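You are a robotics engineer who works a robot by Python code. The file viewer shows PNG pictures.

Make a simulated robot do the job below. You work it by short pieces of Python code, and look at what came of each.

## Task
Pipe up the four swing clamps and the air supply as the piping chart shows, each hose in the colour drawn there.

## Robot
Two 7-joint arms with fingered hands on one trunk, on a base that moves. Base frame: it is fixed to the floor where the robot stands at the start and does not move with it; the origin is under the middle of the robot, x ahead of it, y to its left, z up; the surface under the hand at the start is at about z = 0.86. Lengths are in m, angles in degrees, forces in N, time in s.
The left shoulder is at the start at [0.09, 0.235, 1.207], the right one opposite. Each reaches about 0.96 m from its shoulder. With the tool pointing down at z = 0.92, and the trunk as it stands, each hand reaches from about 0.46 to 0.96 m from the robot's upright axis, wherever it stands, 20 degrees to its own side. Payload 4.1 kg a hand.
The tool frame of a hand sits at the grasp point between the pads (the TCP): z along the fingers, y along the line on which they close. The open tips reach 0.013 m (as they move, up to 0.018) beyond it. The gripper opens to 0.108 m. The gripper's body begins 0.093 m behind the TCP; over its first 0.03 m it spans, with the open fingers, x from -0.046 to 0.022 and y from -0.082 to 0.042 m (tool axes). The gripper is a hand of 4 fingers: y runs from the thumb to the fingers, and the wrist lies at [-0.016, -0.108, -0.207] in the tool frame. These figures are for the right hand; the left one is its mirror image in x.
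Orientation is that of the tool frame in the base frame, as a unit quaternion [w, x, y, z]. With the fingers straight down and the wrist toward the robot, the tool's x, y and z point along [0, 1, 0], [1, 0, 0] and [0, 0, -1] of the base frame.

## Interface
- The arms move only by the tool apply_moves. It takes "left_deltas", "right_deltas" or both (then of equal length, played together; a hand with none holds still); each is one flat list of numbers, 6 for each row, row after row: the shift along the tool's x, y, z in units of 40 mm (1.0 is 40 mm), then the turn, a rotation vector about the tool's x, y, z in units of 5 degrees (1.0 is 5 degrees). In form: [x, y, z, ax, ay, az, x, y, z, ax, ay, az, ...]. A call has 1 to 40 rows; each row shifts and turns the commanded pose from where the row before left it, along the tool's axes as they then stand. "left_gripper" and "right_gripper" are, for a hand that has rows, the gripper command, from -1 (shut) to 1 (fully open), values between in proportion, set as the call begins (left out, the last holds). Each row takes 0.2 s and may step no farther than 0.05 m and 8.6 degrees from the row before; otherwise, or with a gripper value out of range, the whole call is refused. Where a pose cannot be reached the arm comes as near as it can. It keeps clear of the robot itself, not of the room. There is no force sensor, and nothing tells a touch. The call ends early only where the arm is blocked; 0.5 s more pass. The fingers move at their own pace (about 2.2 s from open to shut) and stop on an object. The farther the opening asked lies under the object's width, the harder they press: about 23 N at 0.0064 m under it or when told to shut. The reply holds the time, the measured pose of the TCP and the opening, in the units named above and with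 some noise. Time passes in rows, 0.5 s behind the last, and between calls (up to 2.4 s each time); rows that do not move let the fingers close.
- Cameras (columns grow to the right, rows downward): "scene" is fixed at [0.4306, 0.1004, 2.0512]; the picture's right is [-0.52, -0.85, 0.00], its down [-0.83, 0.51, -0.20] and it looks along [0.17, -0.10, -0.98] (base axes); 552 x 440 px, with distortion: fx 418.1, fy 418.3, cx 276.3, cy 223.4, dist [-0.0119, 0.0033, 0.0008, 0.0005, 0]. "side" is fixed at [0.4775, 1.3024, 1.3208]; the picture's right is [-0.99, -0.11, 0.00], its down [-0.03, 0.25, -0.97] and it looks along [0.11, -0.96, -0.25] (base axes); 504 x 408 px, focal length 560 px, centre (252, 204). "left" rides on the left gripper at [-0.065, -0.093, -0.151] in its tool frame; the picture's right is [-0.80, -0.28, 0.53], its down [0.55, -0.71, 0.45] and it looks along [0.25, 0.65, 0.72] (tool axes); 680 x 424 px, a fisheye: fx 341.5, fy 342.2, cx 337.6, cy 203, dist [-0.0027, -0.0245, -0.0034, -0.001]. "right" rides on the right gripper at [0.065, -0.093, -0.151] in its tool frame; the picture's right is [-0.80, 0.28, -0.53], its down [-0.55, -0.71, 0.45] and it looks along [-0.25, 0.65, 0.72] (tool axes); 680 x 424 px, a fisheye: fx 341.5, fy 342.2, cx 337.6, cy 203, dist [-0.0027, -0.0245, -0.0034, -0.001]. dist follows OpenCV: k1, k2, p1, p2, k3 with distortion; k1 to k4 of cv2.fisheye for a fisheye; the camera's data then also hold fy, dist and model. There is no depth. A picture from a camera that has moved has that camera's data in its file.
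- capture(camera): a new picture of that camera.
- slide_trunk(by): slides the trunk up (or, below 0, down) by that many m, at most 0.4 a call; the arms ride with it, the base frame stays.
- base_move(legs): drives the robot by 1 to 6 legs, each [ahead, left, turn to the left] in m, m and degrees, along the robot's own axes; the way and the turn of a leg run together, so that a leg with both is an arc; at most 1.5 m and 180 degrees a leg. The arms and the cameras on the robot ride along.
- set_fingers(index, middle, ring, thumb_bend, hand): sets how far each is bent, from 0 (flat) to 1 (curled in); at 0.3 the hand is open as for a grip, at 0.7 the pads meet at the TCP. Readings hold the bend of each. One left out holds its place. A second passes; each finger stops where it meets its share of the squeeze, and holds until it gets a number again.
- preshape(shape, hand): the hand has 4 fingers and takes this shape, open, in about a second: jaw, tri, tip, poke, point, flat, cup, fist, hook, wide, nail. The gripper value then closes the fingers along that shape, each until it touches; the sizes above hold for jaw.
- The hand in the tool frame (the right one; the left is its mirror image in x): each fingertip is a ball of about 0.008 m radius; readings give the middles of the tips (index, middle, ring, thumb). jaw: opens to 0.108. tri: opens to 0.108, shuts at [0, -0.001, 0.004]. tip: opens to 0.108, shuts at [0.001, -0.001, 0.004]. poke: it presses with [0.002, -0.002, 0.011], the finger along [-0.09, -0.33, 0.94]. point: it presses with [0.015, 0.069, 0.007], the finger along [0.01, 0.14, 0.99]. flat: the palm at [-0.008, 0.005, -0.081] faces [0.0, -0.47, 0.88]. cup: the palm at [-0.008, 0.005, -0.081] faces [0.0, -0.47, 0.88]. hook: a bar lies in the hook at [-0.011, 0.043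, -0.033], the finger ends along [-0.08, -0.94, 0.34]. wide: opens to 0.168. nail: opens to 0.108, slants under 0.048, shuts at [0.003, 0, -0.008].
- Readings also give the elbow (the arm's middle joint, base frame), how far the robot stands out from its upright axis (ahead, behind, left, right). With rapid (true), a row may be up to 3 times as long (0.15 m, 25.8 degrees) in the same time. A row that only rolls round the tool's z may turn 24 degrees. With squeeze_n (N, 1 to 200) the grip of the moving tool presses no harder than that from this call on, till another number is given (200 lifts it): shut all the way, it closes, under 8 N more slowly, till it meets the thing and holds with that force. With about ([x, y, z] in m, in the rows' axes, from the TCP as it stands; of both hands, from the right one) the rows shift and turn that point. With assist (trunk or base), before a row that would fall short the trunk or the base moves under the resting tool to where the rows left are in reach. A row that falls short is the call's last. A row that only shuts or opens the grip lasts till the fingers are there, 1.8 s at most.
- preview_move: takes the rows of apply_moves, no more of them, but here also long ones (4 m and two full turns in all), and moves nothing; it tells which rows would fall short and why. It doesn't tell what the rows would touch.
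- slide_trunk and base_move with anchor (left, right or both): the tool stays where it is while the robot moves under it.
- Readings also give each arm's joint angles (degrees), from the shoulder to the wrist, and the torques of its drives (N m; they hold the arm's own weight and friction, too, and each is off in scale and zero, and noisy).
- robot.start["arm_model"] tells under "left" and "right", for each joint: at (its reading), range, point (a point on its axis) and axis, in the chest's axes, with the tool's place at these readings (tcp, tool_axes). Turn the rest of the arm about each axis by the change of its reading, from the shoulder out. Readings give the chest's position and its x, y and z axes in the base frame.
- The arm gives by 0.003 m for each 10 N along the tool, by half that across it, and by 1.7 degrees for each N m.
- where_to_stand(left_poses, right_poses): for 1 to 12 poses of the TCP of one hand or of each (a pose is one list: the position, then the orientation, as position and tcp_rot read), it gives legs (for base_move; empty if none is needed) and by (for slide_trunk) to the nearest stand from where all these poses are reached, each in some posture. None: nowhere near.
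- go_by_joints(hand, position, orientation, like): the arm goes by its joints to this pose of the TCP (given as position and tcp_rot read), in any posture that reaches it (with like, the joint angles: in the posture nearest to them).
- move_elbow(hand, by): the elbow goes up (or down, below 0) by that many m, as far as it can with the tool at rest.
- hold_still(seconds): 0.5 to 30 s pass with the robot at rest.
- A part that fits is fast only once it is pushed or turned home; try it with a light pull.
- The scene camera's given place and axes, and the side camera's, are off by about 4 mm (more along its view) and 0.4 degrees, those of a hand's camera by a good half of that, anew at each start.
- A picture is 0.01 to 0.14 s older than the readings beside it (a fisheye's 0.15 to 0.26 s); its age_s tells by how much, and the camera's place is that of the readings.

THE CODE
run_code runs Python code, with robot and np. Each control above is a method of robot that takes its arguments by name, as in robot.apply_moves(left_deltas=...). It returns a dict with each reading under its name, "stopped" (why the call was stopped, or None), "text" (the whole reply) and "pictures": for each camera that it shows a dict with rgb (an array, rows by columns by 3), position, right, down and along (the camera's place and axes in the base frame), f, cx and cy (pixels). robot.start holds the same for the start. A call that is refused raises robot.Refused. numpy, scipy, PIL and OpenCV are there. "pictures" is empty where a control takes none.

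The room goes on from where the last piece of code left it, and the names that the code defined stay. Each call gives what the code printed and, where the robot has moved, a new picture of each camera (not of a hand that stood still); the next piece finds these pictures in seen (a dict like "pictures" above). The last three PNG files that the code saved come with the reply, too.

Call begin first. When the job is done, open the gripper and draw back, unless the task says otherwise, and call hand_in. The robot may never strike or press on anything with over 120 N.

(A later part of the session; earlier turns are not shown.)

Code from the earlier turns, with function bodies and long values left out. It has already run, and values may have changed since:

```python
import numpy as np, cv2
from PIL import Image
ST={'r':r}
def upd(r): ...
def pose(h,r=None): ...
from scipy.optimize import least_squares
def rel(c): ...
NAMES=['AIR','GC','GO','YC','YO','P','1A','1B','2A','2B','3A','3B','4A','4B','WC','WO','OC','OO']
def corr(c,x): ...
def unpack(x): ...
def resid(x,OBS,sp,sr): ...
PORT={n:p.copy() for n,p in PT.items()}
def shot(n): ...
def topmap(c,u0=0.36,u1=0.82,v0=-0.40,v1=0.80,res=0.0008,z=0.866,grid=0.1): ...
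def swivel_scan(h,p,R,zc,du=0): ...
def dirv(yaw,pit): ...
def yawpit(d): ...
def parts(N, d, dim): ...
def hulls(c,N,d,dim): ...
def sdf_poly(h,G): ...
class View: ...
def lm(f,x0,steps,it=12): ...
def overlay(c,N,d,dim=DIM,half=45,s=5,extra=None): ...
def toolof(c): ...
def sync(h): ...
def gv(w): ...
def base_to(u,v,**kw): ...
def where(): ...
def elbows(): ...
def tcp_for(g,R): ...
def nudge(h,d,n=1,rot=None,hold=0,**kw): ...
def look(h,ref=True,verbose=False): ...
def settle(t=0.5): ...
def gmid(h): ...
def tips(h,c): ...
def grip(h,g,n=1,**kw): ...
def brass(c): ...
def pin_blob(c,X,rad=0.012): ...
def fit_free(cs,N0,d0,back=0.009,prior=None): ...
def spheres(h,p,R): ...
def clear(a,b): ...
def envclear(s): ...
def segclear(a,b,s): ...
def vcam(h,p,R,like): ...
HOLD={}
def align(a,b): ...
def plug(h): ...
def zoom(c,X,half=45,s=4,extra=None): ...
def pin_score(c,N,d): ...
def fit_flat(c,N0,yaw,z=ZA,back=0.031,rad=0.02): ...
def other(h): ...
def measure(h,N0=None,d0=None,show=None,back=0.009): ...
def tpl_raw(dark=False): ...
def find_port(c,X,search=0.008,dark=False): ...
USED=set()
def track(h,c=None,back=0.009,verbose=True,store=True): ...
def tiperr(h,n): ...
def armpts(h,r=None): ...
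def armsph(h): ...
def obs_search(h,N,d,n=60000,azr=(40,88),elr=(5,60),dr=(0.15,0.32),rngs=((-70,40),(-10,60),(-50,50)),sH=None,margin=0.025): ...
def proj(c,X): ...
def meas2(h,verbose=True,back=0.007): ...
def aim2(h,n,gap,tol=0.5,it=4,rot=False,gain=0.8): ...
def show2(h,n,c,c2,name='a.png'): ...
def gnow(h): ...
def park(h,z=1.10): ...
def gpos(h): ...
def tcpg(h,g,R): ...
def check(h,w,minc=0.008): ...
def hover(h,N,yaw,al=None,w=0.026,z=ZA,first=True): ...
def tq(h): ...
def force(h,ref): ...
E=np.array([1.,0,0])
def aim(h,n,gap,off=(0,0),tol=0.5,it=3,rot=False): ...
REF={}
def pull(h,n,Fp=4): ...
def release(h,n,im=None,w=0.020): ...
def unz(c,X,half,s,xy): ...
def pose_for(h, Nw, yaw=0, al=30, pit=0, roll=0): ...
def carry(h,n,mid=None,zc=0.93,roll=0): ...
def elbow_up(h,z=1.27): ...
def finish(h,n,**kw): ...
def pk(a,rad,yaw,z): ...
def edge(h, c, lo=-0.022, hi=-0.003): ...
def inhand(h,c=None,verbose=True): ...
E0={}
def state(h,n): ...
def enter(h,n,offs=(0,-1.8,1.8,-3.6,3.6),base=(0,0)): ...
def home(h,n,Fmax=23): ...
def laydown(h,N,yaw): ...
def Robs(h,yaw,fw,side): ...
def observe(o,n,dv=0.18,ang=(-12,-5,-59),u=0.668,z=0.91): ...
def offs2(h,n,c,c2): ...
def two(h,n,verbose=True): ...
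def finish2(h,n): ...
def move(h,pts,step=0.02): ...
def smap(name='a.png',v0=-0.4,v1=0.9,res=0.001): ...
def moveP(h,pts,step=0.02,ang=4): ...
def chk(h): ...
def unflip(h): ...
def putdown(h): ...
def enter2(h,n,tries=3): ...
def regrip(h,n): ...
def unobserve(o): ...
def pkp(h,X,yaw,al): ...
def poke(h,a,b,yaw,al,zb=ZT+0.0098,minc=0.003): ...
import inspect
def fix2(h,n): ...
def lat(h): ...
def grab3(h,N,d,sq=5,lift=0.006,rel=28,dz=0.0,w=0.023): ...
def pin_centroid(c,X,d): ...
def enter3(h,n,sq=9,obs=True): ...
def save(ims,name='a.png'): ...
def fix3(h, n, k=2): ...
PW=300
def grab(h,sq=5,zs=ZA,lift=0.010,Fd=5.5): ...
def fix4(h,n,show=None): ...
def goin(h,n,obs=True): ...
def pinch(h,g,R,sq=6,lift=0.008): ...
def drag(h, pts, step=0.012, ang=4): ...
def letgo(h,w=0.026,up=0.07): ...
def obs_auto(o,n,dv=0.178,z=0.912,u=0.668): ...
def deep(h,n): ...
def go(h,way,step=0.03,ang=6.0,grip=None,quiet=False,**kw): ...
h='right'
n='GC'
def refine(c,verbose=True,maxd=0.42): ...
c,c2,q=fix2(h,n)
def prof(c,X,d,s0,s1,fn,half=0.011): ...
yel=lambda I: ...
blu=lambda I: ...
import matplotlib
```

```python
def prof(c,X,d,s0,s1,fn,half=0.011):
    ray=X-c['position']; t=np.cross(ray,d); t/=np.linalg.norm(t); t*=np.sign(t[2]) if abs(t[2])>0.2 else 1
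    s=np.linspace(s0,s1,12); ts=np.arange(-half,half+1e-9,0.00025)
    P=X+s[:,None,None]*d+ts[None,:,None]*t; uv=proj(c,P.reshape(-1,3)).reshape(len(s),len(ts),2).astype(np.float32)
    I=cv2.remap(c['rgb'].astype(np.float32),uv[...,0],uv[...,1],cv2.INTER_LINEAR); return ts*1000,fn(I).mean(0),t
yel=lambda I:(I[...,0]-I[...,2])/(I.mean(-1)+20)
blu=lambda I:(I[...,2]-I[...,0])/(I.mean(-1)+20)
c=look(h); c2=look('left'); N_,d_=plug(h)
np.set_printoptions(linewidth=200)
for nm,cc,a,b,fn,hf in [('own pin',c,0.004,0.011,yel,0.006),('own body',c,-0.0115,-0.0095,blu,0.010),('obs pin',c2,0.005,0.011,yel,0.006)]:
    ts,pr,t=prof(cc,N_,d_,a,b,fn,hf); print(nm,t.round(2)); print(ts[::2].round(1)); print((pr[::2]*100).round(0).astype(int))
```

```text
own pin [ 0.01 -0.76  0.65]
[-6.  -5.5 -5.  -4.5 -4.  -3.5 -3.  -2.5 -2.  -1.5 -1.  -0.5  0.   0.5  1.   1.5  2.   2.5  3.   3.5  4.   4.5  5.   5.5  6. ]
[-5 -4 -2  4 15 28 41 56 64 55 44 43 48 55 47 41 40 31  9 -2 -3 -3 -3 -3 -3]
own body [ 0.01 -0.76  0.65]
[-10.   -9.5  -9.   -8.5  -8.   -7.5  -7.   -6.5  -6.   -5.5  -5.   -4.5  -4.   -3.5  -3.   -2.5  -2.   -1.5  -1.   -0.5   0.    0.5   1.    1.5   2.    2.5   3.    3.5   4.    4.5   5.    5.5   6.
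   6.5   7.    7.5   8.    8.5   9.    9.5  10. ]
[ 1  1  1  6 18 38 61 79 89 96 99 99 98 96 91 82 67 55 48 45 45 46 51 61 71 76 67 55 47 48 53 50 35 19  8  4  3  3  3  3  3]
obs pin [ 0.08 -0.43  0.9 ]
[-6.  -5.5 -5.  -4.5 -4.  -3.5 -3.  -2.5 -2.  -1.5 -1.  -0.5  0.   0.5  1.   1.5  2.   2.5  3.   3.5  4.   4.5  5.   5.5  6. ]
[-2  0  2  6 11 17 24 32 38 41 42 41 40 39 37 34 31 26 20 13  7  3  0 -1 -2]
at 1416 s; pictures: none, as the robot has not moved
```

```python
def edges(ts,pr):
    base=np.percentile(pr,12); m=np.abs(ts)<3.5; top=np.median(pr[m&(pr>base+0.5*(pr[m].max()-base))]); w=np.clip((pr-base)/(top-base)-0.25,0,0.5)*2
    i=np.where(m)[0][pr[m].argmax()]; lab=np.cumsum(w==0); w=w*(lab==lab[i]); return (w@ts)/w.sum(),w.sum()*0.25,top-base
def fix5(h,n,show=None,fit=True):
    c=look(h); c2=look(other(h)); N_,d_=plug(h); p,R=toolof(c)
    if fit: N_,d_,e=fit_free([c,c2],N_,d_,back=0.003,prior=lambda N,d:(d-d_)*PW)
    tot=np.zeros(3)
    for k in range(2):
        A_=[];b_=[];info=[]
        for cc,a,b in((c,0.004,0.0115),(c2,0.0055,0.0105)):
            ts,pr,t=prof(cc,N_,d_,a,b,yel,0.007); m,wd,q=edges(ts,pr); A_.append(t[1:]); b_.append(m); info+=[round(wd,1),round(q,2)]
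        sh=np.r_[0,np.linalg.solve(np.array(A_),np.array(b_))]/1000; N_=N_+sh; tot+=sh
    HOLD[h]=(R.T@(N_-p),R.T@d_); E0[h]=edge(h,c,-0.012,-0.004)[0]
    print(' fix5 tip',tiperr(h,n).round(1),'dir',np.round(yawpit(d_),1),'prof-fit',(tot[1:]*1000).round(1),'wid,q',[float(x) for x in info],'w',ST['r'][h+'_grip_width'],c.get('ports'),c2.get('ports'))
    if show: show2(h,n,c,c2,show)
    return c,c2
fix5(h,n); aim(h,n,0.008,rot=True,it=1); fix5(h,n); aim(h,n,0.0065,tol=0.4,it=2); fix5(h,n,'a.png');
```

```text
fix5 tip [-7.1 -2.8 -5.1] dir [-5.1 -7.1] prof-fit [0.9 0.3] wid,q [6.5, 0.5, 6.699999809265137, 0.4099999964237213] w 0.0109 ['GC', 'YO', '1A'] ['AIR', 'GC']
  aim 1 [-8.5  0.1  0.4] [-0.1 -0.3]
 fix5 tip [-8.9  1.2  1.5] dir [-0.6 -0.5] prof-fit [0.8 0.3] wid,q [6.400000095367432, 0.4699999988079071, 7.699999809265137, 0.33000001311302185] w 0.0109 ['GC', 'YO'] ['AIR', 'GC']
  aim 2 [-6.2 -0.7 -1.2] [-0.5 -0.5]
 fix5 tip [-6.6 -0.3 -0.8] dir [-0.5 -1.5] prof-fit [0.7 0. ] wid,q [6.199999809265137, 0.47999998927116394, 7.800000190734863, 0.3400000035762787] w 0.0109 ['GC', 'YO', 'P', '1A'] ['AIR']
at 1419 s; pictures: scene, right, side, a.png
```

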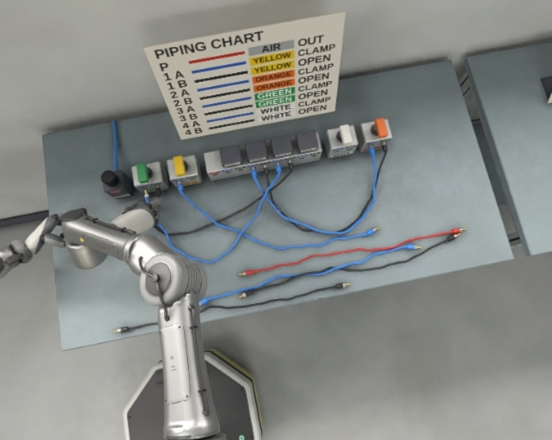

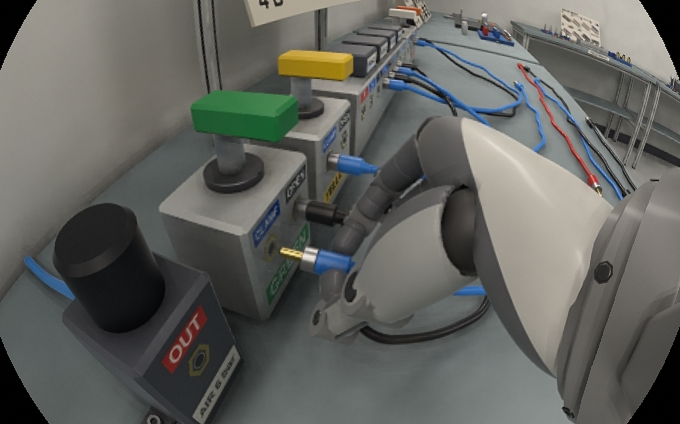

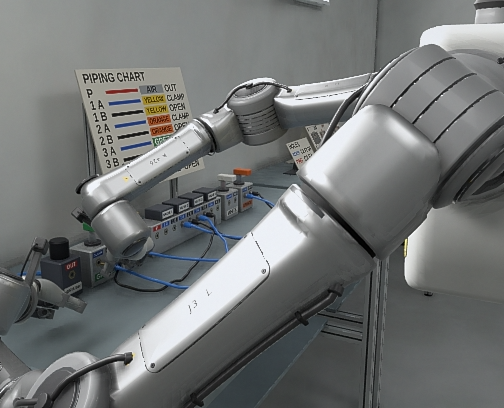

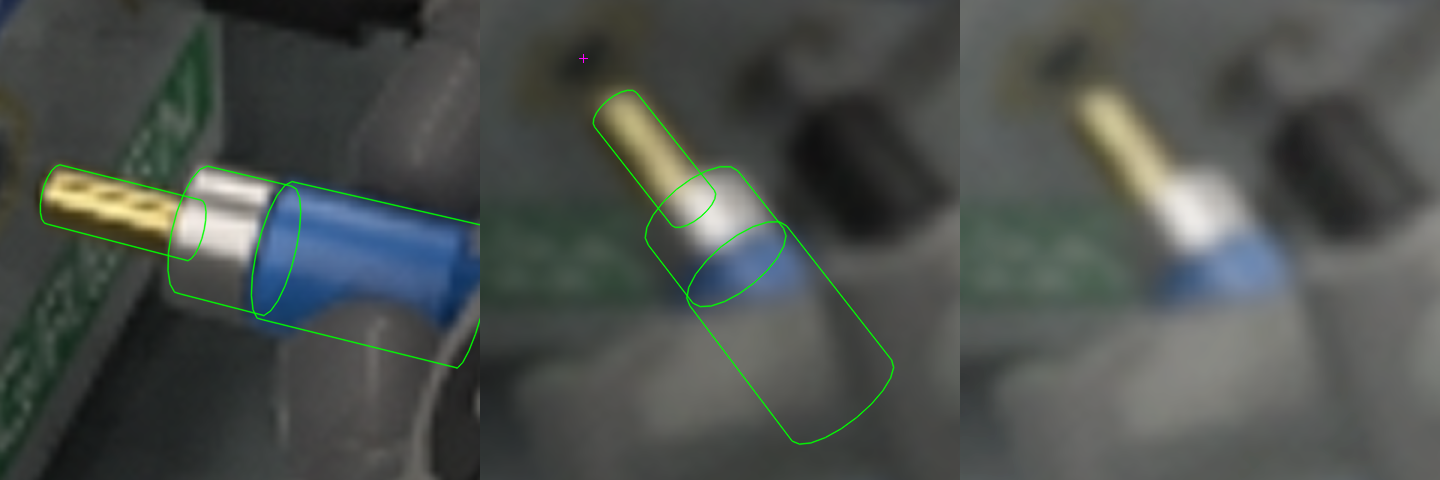

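```python
aim(h,n,0.004,tol=0.45,it=3); ok=goin(h,n); print(ok)
if ok: ok=deep(h,n); print(ok)
```

```text
aim 3 [-3.1  1.  -0.6] [-0.5 -1.4]
  in [-0.7  0.4 -0.1] F [2.  1.3 1.3] slip 1.0 depth -1.7 w 0.0095
  in [0.  0.5 0.7] F [5.8 0.4 0.3] slip 2.0 depth -2.0 w 0.0093
False
at 1425 s; pictures: scene, right, side, c.png
```

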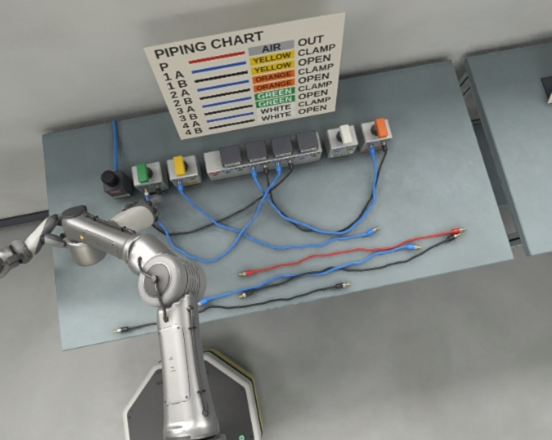

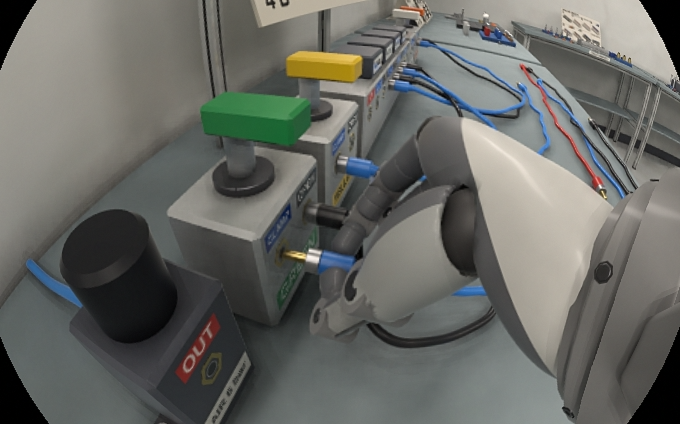

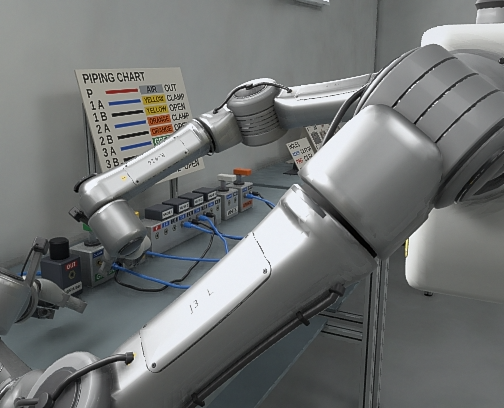

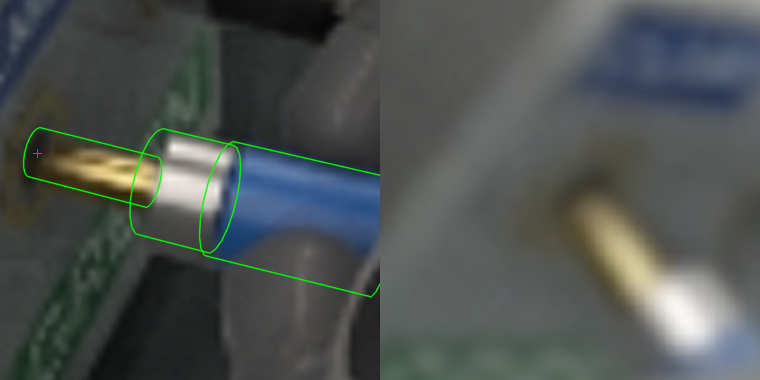

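```python
def servo(h,n,gap=5.0,it=6,first=True):
    for i in range(it):
        c,c2=fix5(h,n,fit=(i==0 and first)); e=tiperr(h,n)-[-gap,0,0]; L_=[]
        for cc in(c,c2):
            r_=(PORT[n]-cc['position'])[1:]; r_/=np.linalg.norm(r_); L_.append(r_[0]*e[2]-r_[1]*e[1])
        if np.abs(L_).max()<0.38 and np.abs(e[1:]).max()<0.6 and abs(e[0])<1.2: break
        if np.abs(e[1:]).max()>6: raise Exception('big offset')
        if i<it-1: nudge(h,-e/1000*(0.9 if np.abs(e[1:]).max()>1.6 else 0.6),n=2); settle()
    show2(h,n,c,c2,'e.png'); return np.abs(e[1:]).max()
nudge(h,[-0.006,0,0],n=3); settle(); c=look(h); HOLD[h]=(HOLD[h][0]-HOLD[h][1]*0.0015,HOLD[h][1])
e=servo(h,n); print(e)
```

```text
fix5 tip [-3.9  1.4 -0.7] dir [ 0.6 -4. ] prof-fit [1.1 0.5] wid,q [6.099999904632568, 0.5, 7.699999809265137, 0.3700000047683716] w 0.0093 ['YO', '1A'] ['AIR']
 fix5 tip [-4.6 -0.4 -0.3] dir [ 0.7 -4. ] prof-fit [0.2 0. ] wid,q [6.199999809265137, 0.5, 7.400000095367432, 0.3799999952316284] w 0.0093 ['YO', '1A', '1B'] ['AIR']
0.3591664298322472
at 1428 s; pictures: scene, right, side, e.png
```

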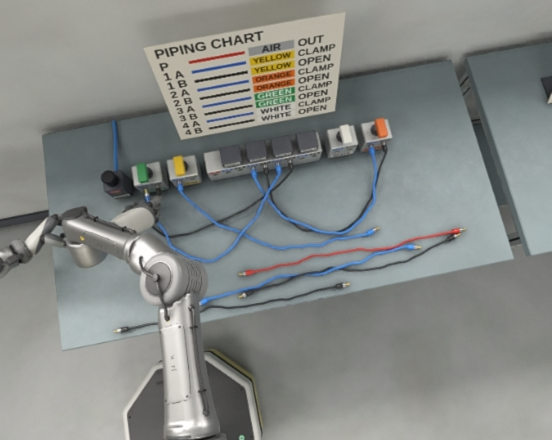

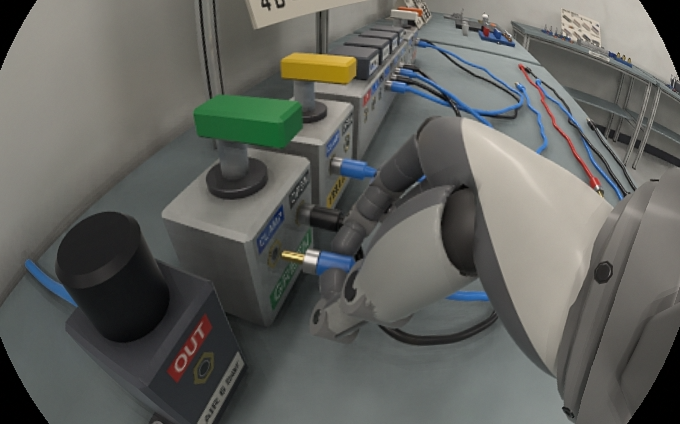

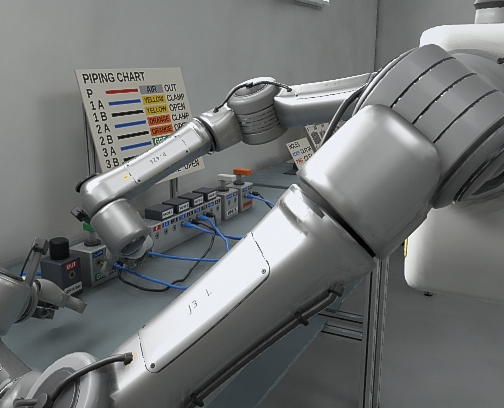

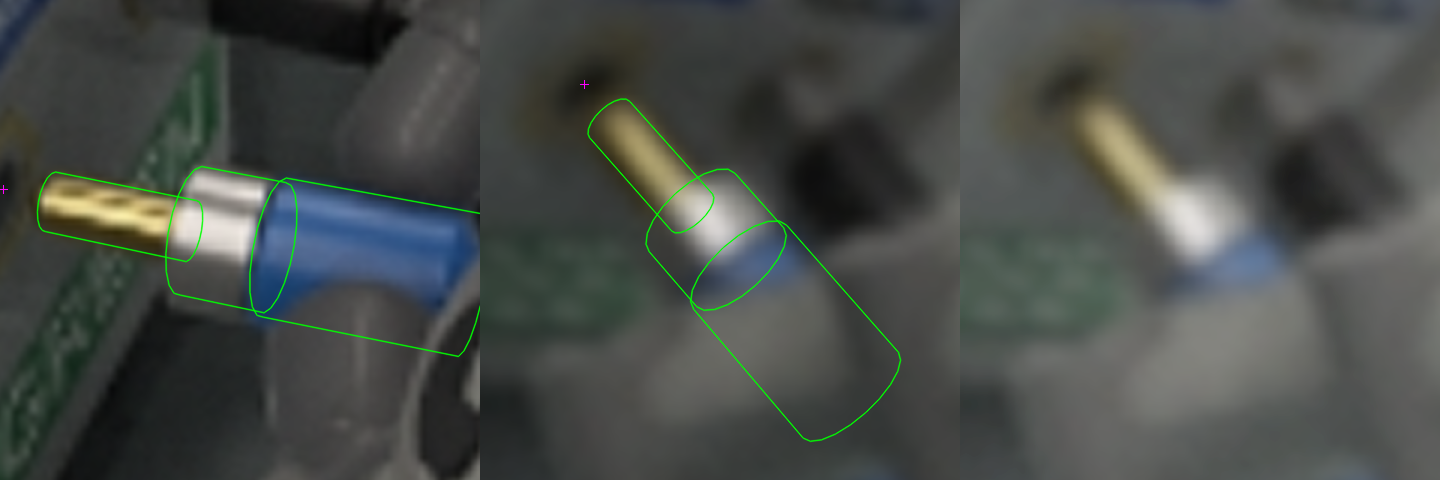

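```python
c=look(h); c2=look('left'); ax=[PORT[n]+[-k*0.002,0,0] for k in range(0,8)]
print(find_port(c,PORT[n],0.006),find_port(c2,PORT[n],0.006),PORT[n])
save([zoom(c,PORT[n]-[0.004,0,0],22,14,extra=ax),zoom(c2,PORT[n]-[0.004,0,0],14,22,extra=ax)])
```

```text
(array([0.7687, 0.5444, 0.9099]), 0.509782075881958) (array([0.7687, 0.5438, 0.9093]), 0.6488712430000305) [0.7687 0.543  0.9093]
at 1428 s; pictures: a.png
```

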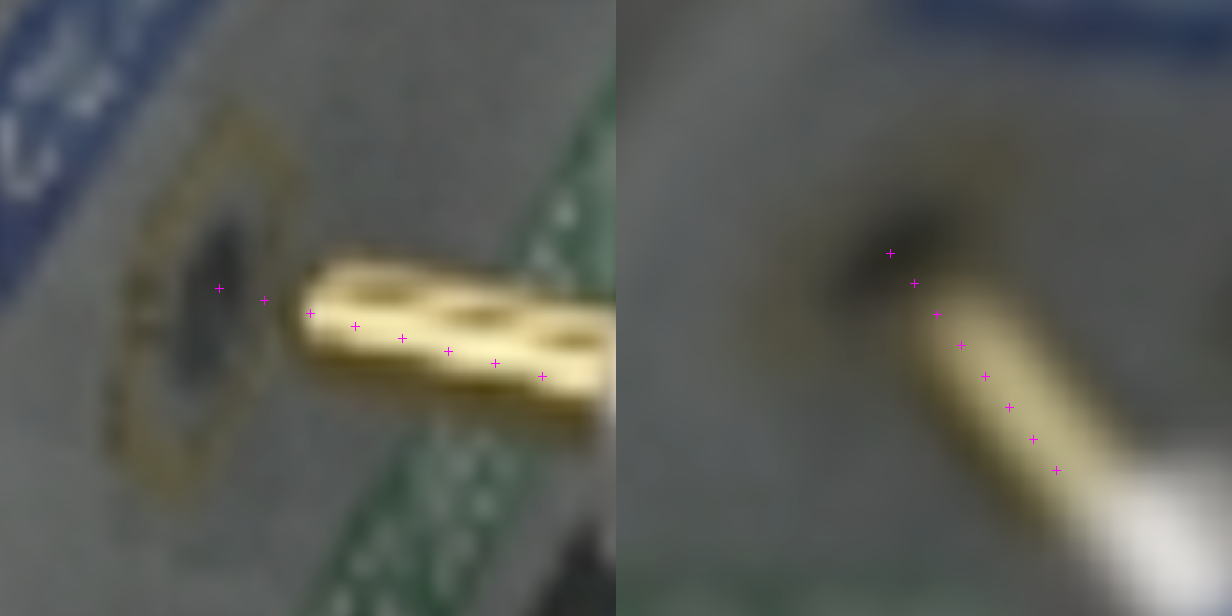

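```python
def hole_lat(c,n):
    X=PORT[n]; ray=X-c['position']; t=np.cross(ray,E); t/=np.linalg.norm(t); t*=np.sign(t[2]) if abs(t[2])>0.2 else 1
    g=np.arange(-0.007,0.00701,0.0002); a=np.cross(E,t); P=X+g[:,None,None]*a+g[None,:,None]*t
    uv=proj(c,P.reshape(-1,3)).reshape(len(g),len(g),2).astype(np.float32); I=cv2.remap(c['rgb'].astype(np.float32),uv[...,0],uv[...,1],cv2.INTER_CUBIC)
    L=cv2.GaussianBlur(I[...,:2].mean(2),(0,0),1.5); rr=np.hypot(*np.meshgrid(g,g)); bg=np.median(L[(rr>0.0045)&(rr<0.006)]); inner=rr<0.003; lo=L[inner].min()
    w=np.clip((bg-L)/(bg-lo+1e-6)-0.35,0,0.35)*(rr<0.0058); nlab,lab=cv2.connectedComponents((w>0).astype(np.uint8)); i=np.argmin(np.where(inner,L,1e9)); w=w*(lab==lab.flat[i])
    return t[1:],float((w.sum(0)@g)/w.sum()*1000),float((bg-lo)/bg)
def servo(h,n,gap=5.5,it=6,first=True):
    for i in range(it):
        c,c2=fix5(h,n,fit=(i==0 and first)); e=tiperr(h,n)-[-gap,0,0]; H_=[hole_lat(cc,n) for cc in(c,c2)]
        A_=np.array([x[0] for x in H_]); b_=np.array([x[1] if (x[2]>0.15 and abs(x[1])<1.6) else 0 for x in H_]); e[1:]-=np.linalg.solve(A_,b_); L_=A_@e[1:]
        print('   hole',[(round(x[1],2),round(x[2],2)) for x in H_],'e',e.round(1),'lat',L_.round(2))
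        if np.abs(L_).max()<0.35 and np.abs(e[1:]).max()<0.6 and abs(e[0])<1.3: break
        if np.abs(e[1:]).max()>6: raise Exception('big offset')
        if i<it-1: nudge(h,-e/1000*(0.9 if np.abs(e[1:]).max()>1.6 else 0.6),n=2); settle()
    show2(h,n,c,c2,'e.png'); return np.abs(e[1:]).max()
def fix5(h,n,show=None,fit=True):
    c=look(h); c2=look(other(h)); N_,d_=plug(h); p,R=toolof(c)
    if fit: N_,d_,e=fit_free([c,c2],N_,d_,back=0.003,prior=lambda N,d:(d-d_)*PW)
    tot=np.zeros(3)
    for k in range(2):
        A_=[];b_=[];info=[]
        for cc,a,b in((c,0.004,0.0115),(c2,0.0055,0.0105)):
            ts,pr,t=prof(cc,N_,d_,a,b,yel,0.007); m,wd,q=edges(ts,pr); A_.append(t[1:]); b_.append(m); info+=['%.1f/%.2f'%(wd,q)]
        sh=np.r_[0,np.linalg.solve(np.array(A_),np.array(b_))]/1000; N_=N_+sh; tot+=sh
    HOLD[h]=(R.T@(N_-p),R.T@d_); E0[h]=edge(h,c,-0.012,-0.004)[0]
    print(' fix5 tip',tiperr(h,n).round(1),'dir',np.round(yawpit(d_),1),'prof',(tot[1:]*1000).round(1),*info,'w',ST['r'][h+'_grip_width'])
    if show: show2(h,n,c,c2,show)
    return c,c2
e=servo(h,n,first=False); print(e)
if e<0.7: ok=goin(h,n); print(ok)
```

```text
fix5 tip [-4.6 -0.4 -0.3] dir [ 0.6 -4. ] prof [-0. -0.] 6.2/0.50 7.4/0.39 w 0.0093
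   hole [(-0.57, 0.55), (0.08, 0.5)] e [ 0.9 -1.8 -1.2] lat [ 0.65 -0.21]
 fix5 tip [-5.3  3.2  1.1] dir [ 0.7 -3.9] prof [0.1 0.3] 6.1/0.49 7.6/0.36 w 0.0093
   hole [(-1.32, 0.51), (0.12, 0.42)] e [ 0.2 -0.  -0.7] lat [-0.46 -0.64]
 fix5 tip [-5.2  2.3  0.9] dir [ 0.6 -4. ] prof [-0.1 -0. ] 6.1/0.49 7.5/0.38 w 0.0093
   hole [(-1.32, 0.56), (0.37, 0.46)] e [ 0.3 -1.4 -1.3] lat [ 0.18 -0.58]
 fix5 tip [-5.9  1.3  0.2] dir [ 0.7 -4. ] prof [-0.6 -0.8] 6.2/0.49 7.6/0.38 w 0.0093
   hole [(-0.78, 0.57), (0.15, 0.47)] e [-0.4 -0.7 -1. ] lat [-0.09 -0.55]
 fix5 tip [-3.5 -0.   1.5] dir [ 0.7 -4. ] prof [-1.1 -1.2] 6.3/0.48 7.6/0.35 w 0.0093
   hole [(0.16, 0.19), (-0.1, 0.38)] e [2.  0.5 1.9] lat [0.84 1.47]
 fix5 tip [-8.  -1.1 -1.2] dir [ 0.8 -3.9] prof [-0.6 -0.8] 6.3/0.48 7.8/0.32 w 0.0093
   hole [(-0.22, 0.49), (-0.24, 0.45)] e [-2.5 -1.2 -1. ] lat [ 0.29 -0.32]
1.1829459817510426
at 1433 s; pictures: scene, side, e.png
```

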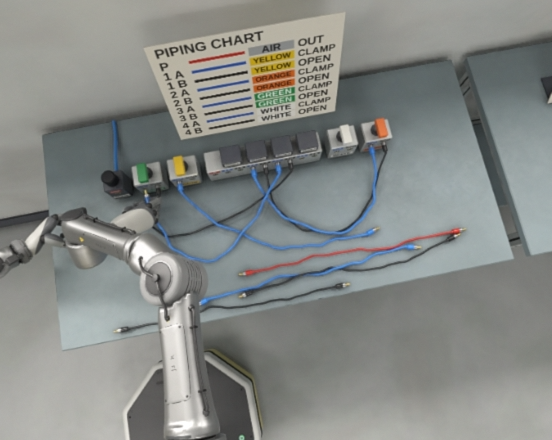

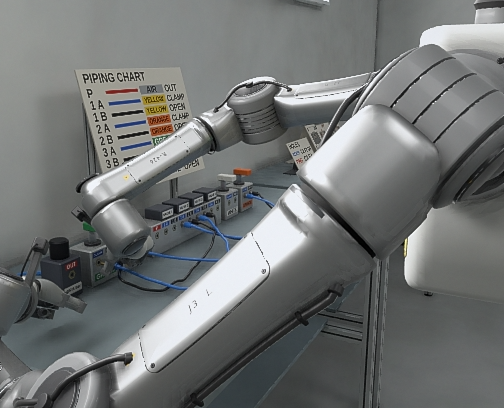

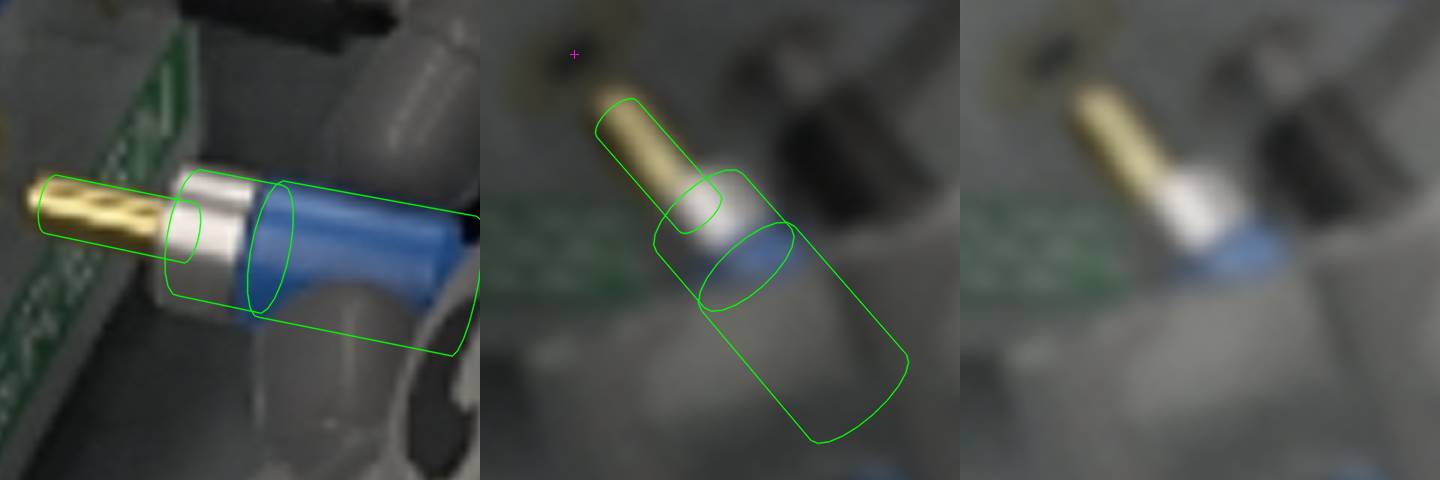

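```python
def fix5(h,n,show=None,fit=True):
    c=look(h); c2=look(other(h)); N_,d_=plug(h); p,R=toolof(c)
    if fit: N_,d_,e=fit_free([c,c2],N_,d_,back=0.003,prior=lambda N,d:(d-d_)*PW)
    tot=np.zeros(3)
    for k in range(2):
        A_=[];b_=[];info=[]
        for cc,a,b in((c,0.004,0.0115),(c2,0.0055,0.0105)):
            ts,pr,t=prof(cc,N_,d_,a,b,yel,0.007); m,wd,q=edges(ts,pr); A_.append(t); b_.append(m); info+=['%.1f/%.2f'%(wd,q)]
        A_.append(np.cross(N_-c['position'],A_[0])); b_.append(0)
        sh=np.linalg.solve(np.array(A_),np.array(b_))/1000; N_=N_+sh; tot+=sh
    HOLD[h]=(R.T@(N_-p),R.T@d_); E0[h]=edge(h,c,-0.012,-0.004)[0]
    print(' fix5 tip',tiperr(h,n).round(1),'dir',np.round(yawpit(d_),1),'prof',(tot[1:]*1000).round(1),*info,'w',ST['r'][h+'_grip_width'])
    if show: show2(h,n,c,c2,show)
    return c,c2
def meas(h,n,gap,fit=False):
    c,c2=fix5(h,n,fit=fit); e=tiperr(h,n)-[-gap,0,0]; H_=[hole_lat(cc,n) for cc in(c,c2)]
    A_=np.array([x[0] for x in H_]); b_=np.array([x[1] if (x[2]>0.25 and abs(x[1])<2.2) else 0 for x in H_]); e[1:]-=np.linalg.solve(A_,b_); L_=A_@e[1:]
    print('   hole',[(round(x[1],2),round(x[2],2)) for x in H_],'e',e.round(1),'lat',L_.round(2)); return c,c2,e,L_
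def servo(h,n,gap=6.5,it=6,first=True):
    for i in range(it):
        c,c2,e,L_=meas(h,n,gap,fit=(i==0 and first))
        if np.abs(L_).max()<0.4 and np.abs(e[1:]).max()<0.75 and abs(e[0])<1.6: break
        if np.abs(e[1:]).max()>7: raise Exception('big offset')
        if i<it-1:
            # come to each new place from 2 mm back, so that the joints do not stick
            d=-e/1000*(0.95 if np.abs(e[1:]).max()>1.6 else 0.75); p,R=pose(h); r1=list(R.T@(d+[-0.003,0,0])/0.04)+[0,0,0]; r2=list(R.T@np.array([0.0015,0,0])/0.04)+[0,0,0]
            upd(robot.apply_moves(**{h+'_deltas':[float(x) for x in r1+[0]*6+r2+r2]})); settle()
    show2(h,n,c,c2,'e.png'); return np.abs(e[1:]).max()
e=servo(h,n); print(e)
```

```text
fix5 tip [-7.1 -0.4 -0.4] dir [ 1.7 -1.8] prof [0.5 0.1] 6.2/0.47 7.9/0.34 w 0.0093
   hole [(-0.3, 0.49), (0.04, 0.47)] e [-0.6 -1.1 -0.8] lat [ 0.36 -0.2 ]
 fix5 tip [-7.6  1.7  1. ] dir [ 1.8 -1.8] prof [-0.7 -0.9] 6.2/0.49 7.5/0.35 w 0.0093
   hole [(-0.19, 0.61), (0.27, 0.46)] e [-1.1  0.8  0.3] lat [-0.42 -0.1 ]
 fix5 tip [-6.9  1.7  1.2] dir [ 1.7 -1.9] prof [1.5 1.8] 6.1/0.48 7.5/0.34 w 0.0093
   hole [(-0.39, 0.59), (0.36, 0.41)] e [-0.4  0.2  0. ] lat [-0.17 -0.1 ]
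0.2351645069009718
at 1436 s; pictures: scene, side, e.png
```

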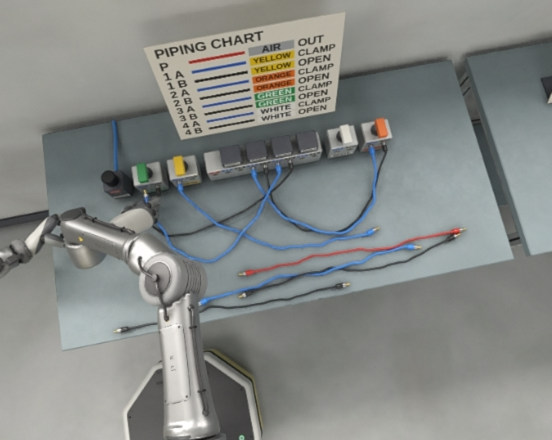

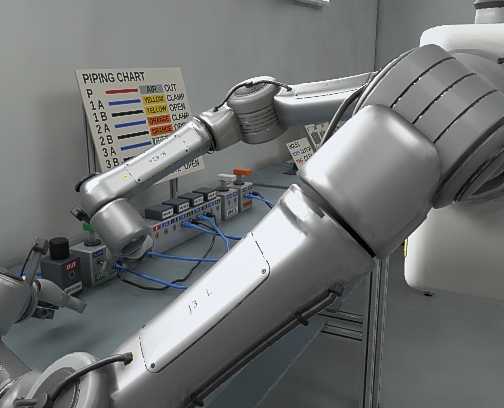

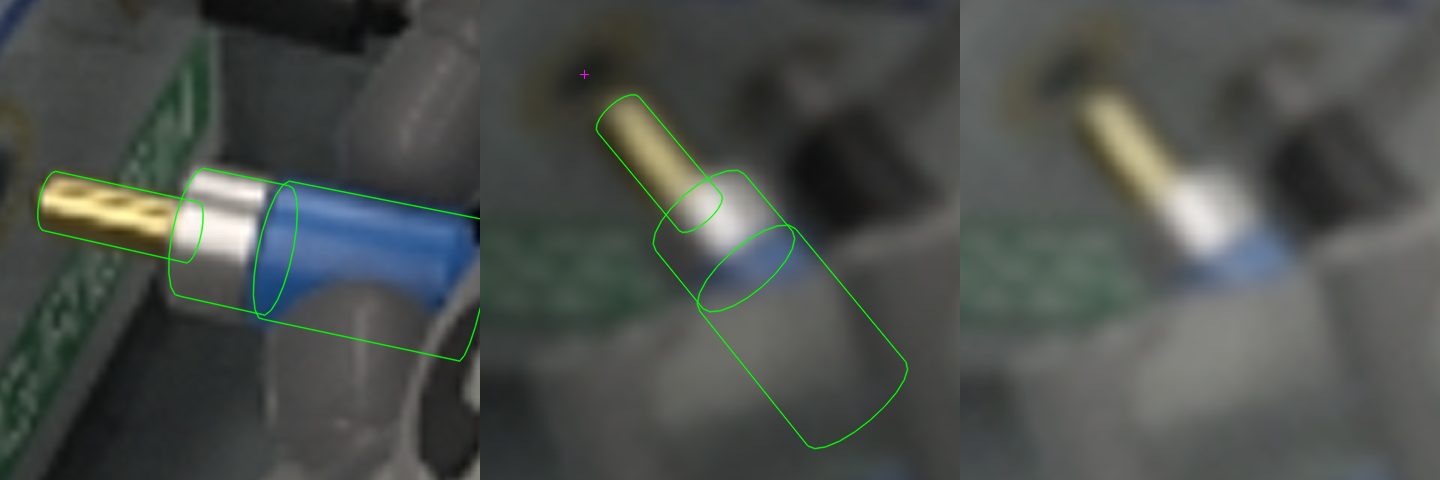

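```python
def goin(h,n,obs=True):
    e0=tiperr(h,n); REF[h]=tq(h); E0[h]=edge(h,look(h),-0.012,-0.004)[0]
    for k in range(5):
        nudge(h,[(0.0006-e0[0]/1000) if k==0 else 0.0016,0,0],n=4 if k==0 else 2); settle(); c,F,e,sl,dep,g=state(h,n); print('  in',e.round(1),'F',F.round(1),'slip',round(sl,1),'depth',round(dep,1),'w',ST['r'][h+'_grip_width'])
        ok=dep>2.4 and sl<1.9
        if ok or F[0]>(3.5 if dep<0.0 else 6.5) or sl>(1.1 if dep<0 else 1.9): break
    ims=[overlay(c,*plug(h),half=38,s=5,extra=[PORT[n]])]
    if obs: ims.append(zoom(look(other(h)),PORT[n],19,10))
    save(ims,'c.png'); return ok
ok=goin(h,n); print(ok)
if ok: ok=deep(h,n); print(ok)
```

```text
in [0.9 2.8 2.3] F [-0.2  0.6  0.5] slip 0.0 depth 0.9 w 0.0093
  in [2.2 2.5 2. ] F [1.9 0.7 0.6] slip 0.4 depth 1.8 w 0.0094
  in [3.  2.  2.1] F [ 4.2  0.4 -0.4] slip 0.8 depth 2.2 w 0.0092
  in [3.9 3.1 2.2] F [6.1 0.8 0.2] slip 1.4 depth 2.5 w 0.0094
True
  in [7.  3.1 1.3] F [ 7.6  1.1 -1.3] slip 1.4 depth 5.6 w 0.0082
  in [7.1 2.6 1.9] F [ 6.   0.4 -0.7] slip 1.2 depth 5.9 w 0.0084
  in [7.9 2.7 1.6] F [ 8.7 -0.3 -1.1] slip 1.6 depth 6.3 w 0.0091
  half [7.9 2.8 1.6] F [ 8.7 -0.3 -1.1] slip 1.6 depth 6.3 w 0.0091
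  half [9.2 4.4 2.4] F [11.6  0.8 -1.7] slip 2.0 depth 7.2 w 0.0096
regrip g [-20.    0.1  -0.4] depth 8.9 F [-1.4  0.4  1.8] w 0.0097
 push 0 [9.6 0.3 0.9] F [6.3 1.  2.4] slip 0.6 depth 9.0 1.16 w 0.0098
 push 1 [10.8 -0.8  0. ] F [9.8 1.3 1.3] slip 0.6 depth 10.2 1.18 w 0.0098
 push 2 [14.4  0.1  0. ] F [9.9 1.5 2.8] slip 0.4 depth 14.0 1.22 w 0.01
 push 3 [15.1  0.8 -0.1] F [10.4  2.2  1.2] slip 0.6 depth 14.5 1.18 w 0.0106
 push 4 [16.6  1.1  0. ] F [12.8  2.2  0.7] slip 0.8 depth 15.8 1.12 w 0.0106
 push 5 [18.7 -0.1 -0.6] F [17.6  2.7  3.2] slip 1.2 depth 17.5 1.11 w 0.0108
 pull [13.7  0.2  0.7] F [-6.  -0.3  1.8]
DONE GC
True
at 1476 s; pictures: scene, right, side, c.png, a.png, b.png
```

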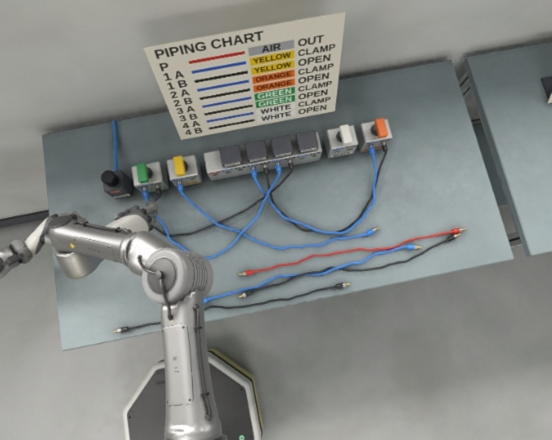

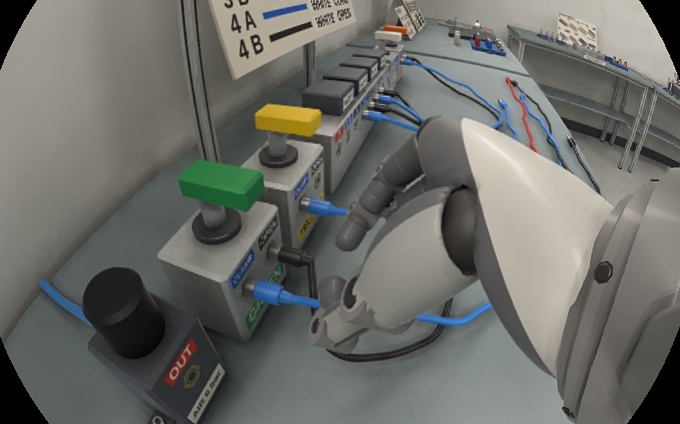

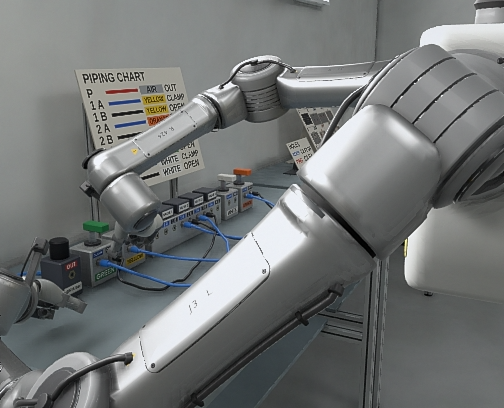

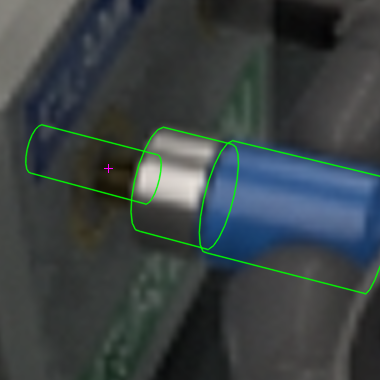

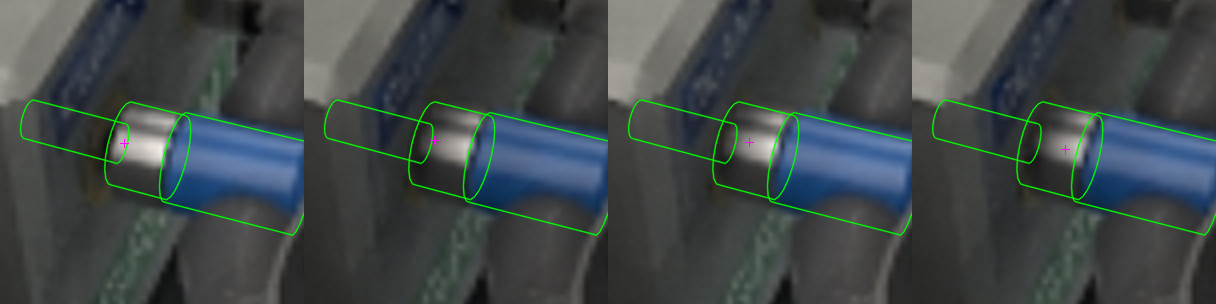

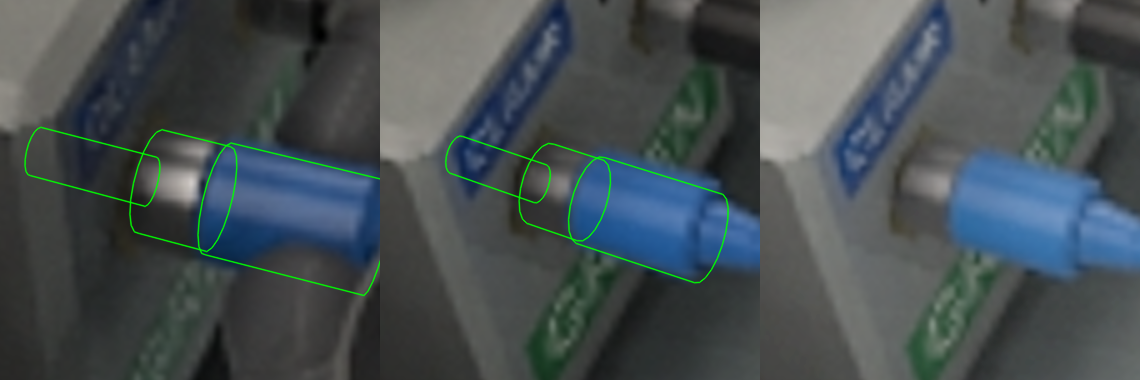

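```python
unobserve('left'); park('right'); unflip('left'); unflip('right'); base_to(-0.08,0.38); print(elbows()); smap('a.png',res=0.001)
```

```text
parked left [0.544 0.98  1.101] [0.232 1.258 1.279] [52.9, 80.8, -38.2, 117.1, -112.1, 75.1, -130.3]
parked right [0.543 0.376 1.101] [0.232 0.128 1.442] [112.3, 85.5, -113.9, 118.1, -107.6, 48.7, -116.0]
base [-0.08   0.383  0.3  ]
{'left': array([0.17 , 0.967, 1.28 ]), 'right': array([ 0.172, -0.159,  1.444])}
at 1487 s; pictures: scene, right, left, side, a.png
```

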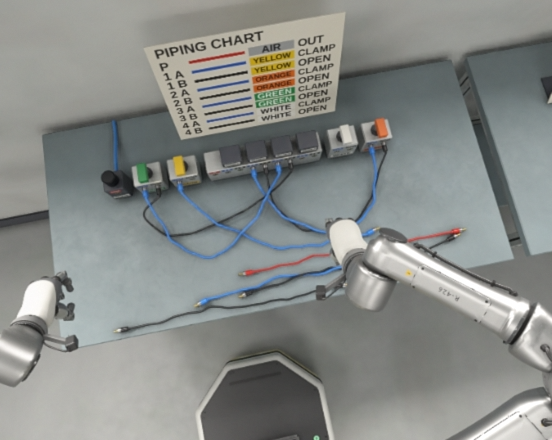

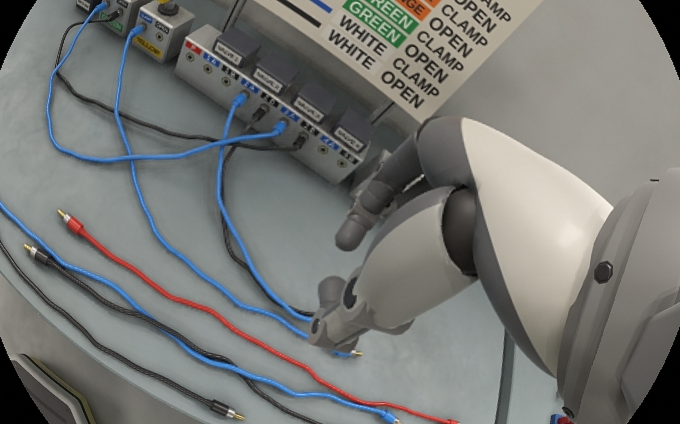

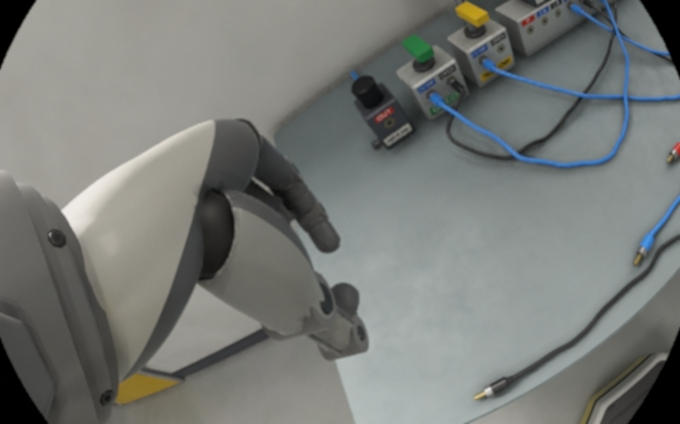

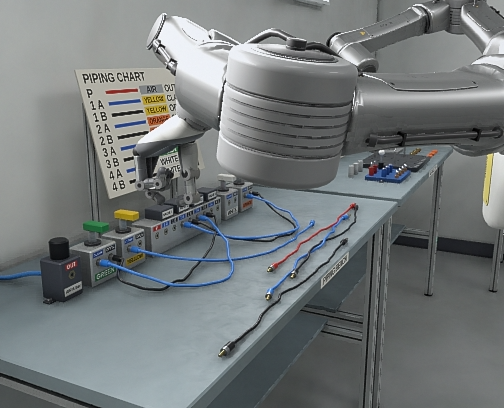

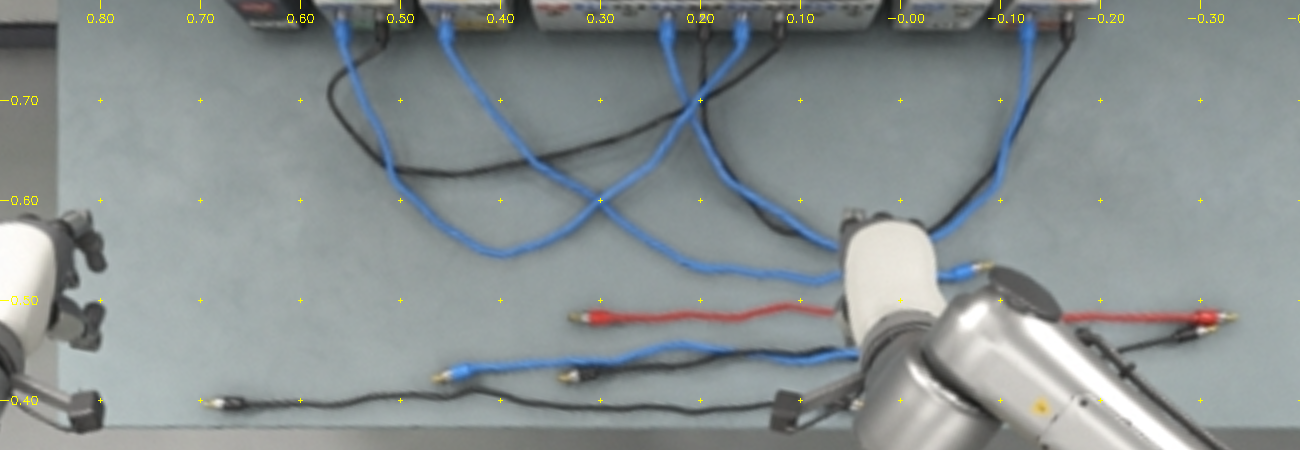

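```python
h='right'; hover(h,[0.479,0.318],90,al=28,w=0.020); c=look(h); Image.fromarray(topmap(c,0.39,0.54,0.22,0.40,0.00025,grid=0.05,z=0.8644)).save('b.png'); print(np.array(ST['r']['right_fingertips'])[[0,3]])
```

```text
far fit [0.4795 0.3155 0.8672] 89.7 0.64
near fit [0.48   0.3155 0.8672] 90.3 0.71 elbow [ 0.312 -0.081  1.238] [72.1, 55.9, -94.0, 114.5, -154.4, 41.5, -62.3]
[[ 0.002   0.0167 -0.0066]
 [ 0.0006 -0.0176 -0.0095]]
at 1492 s; pictures: scene, right, side, a.png, b.png
```

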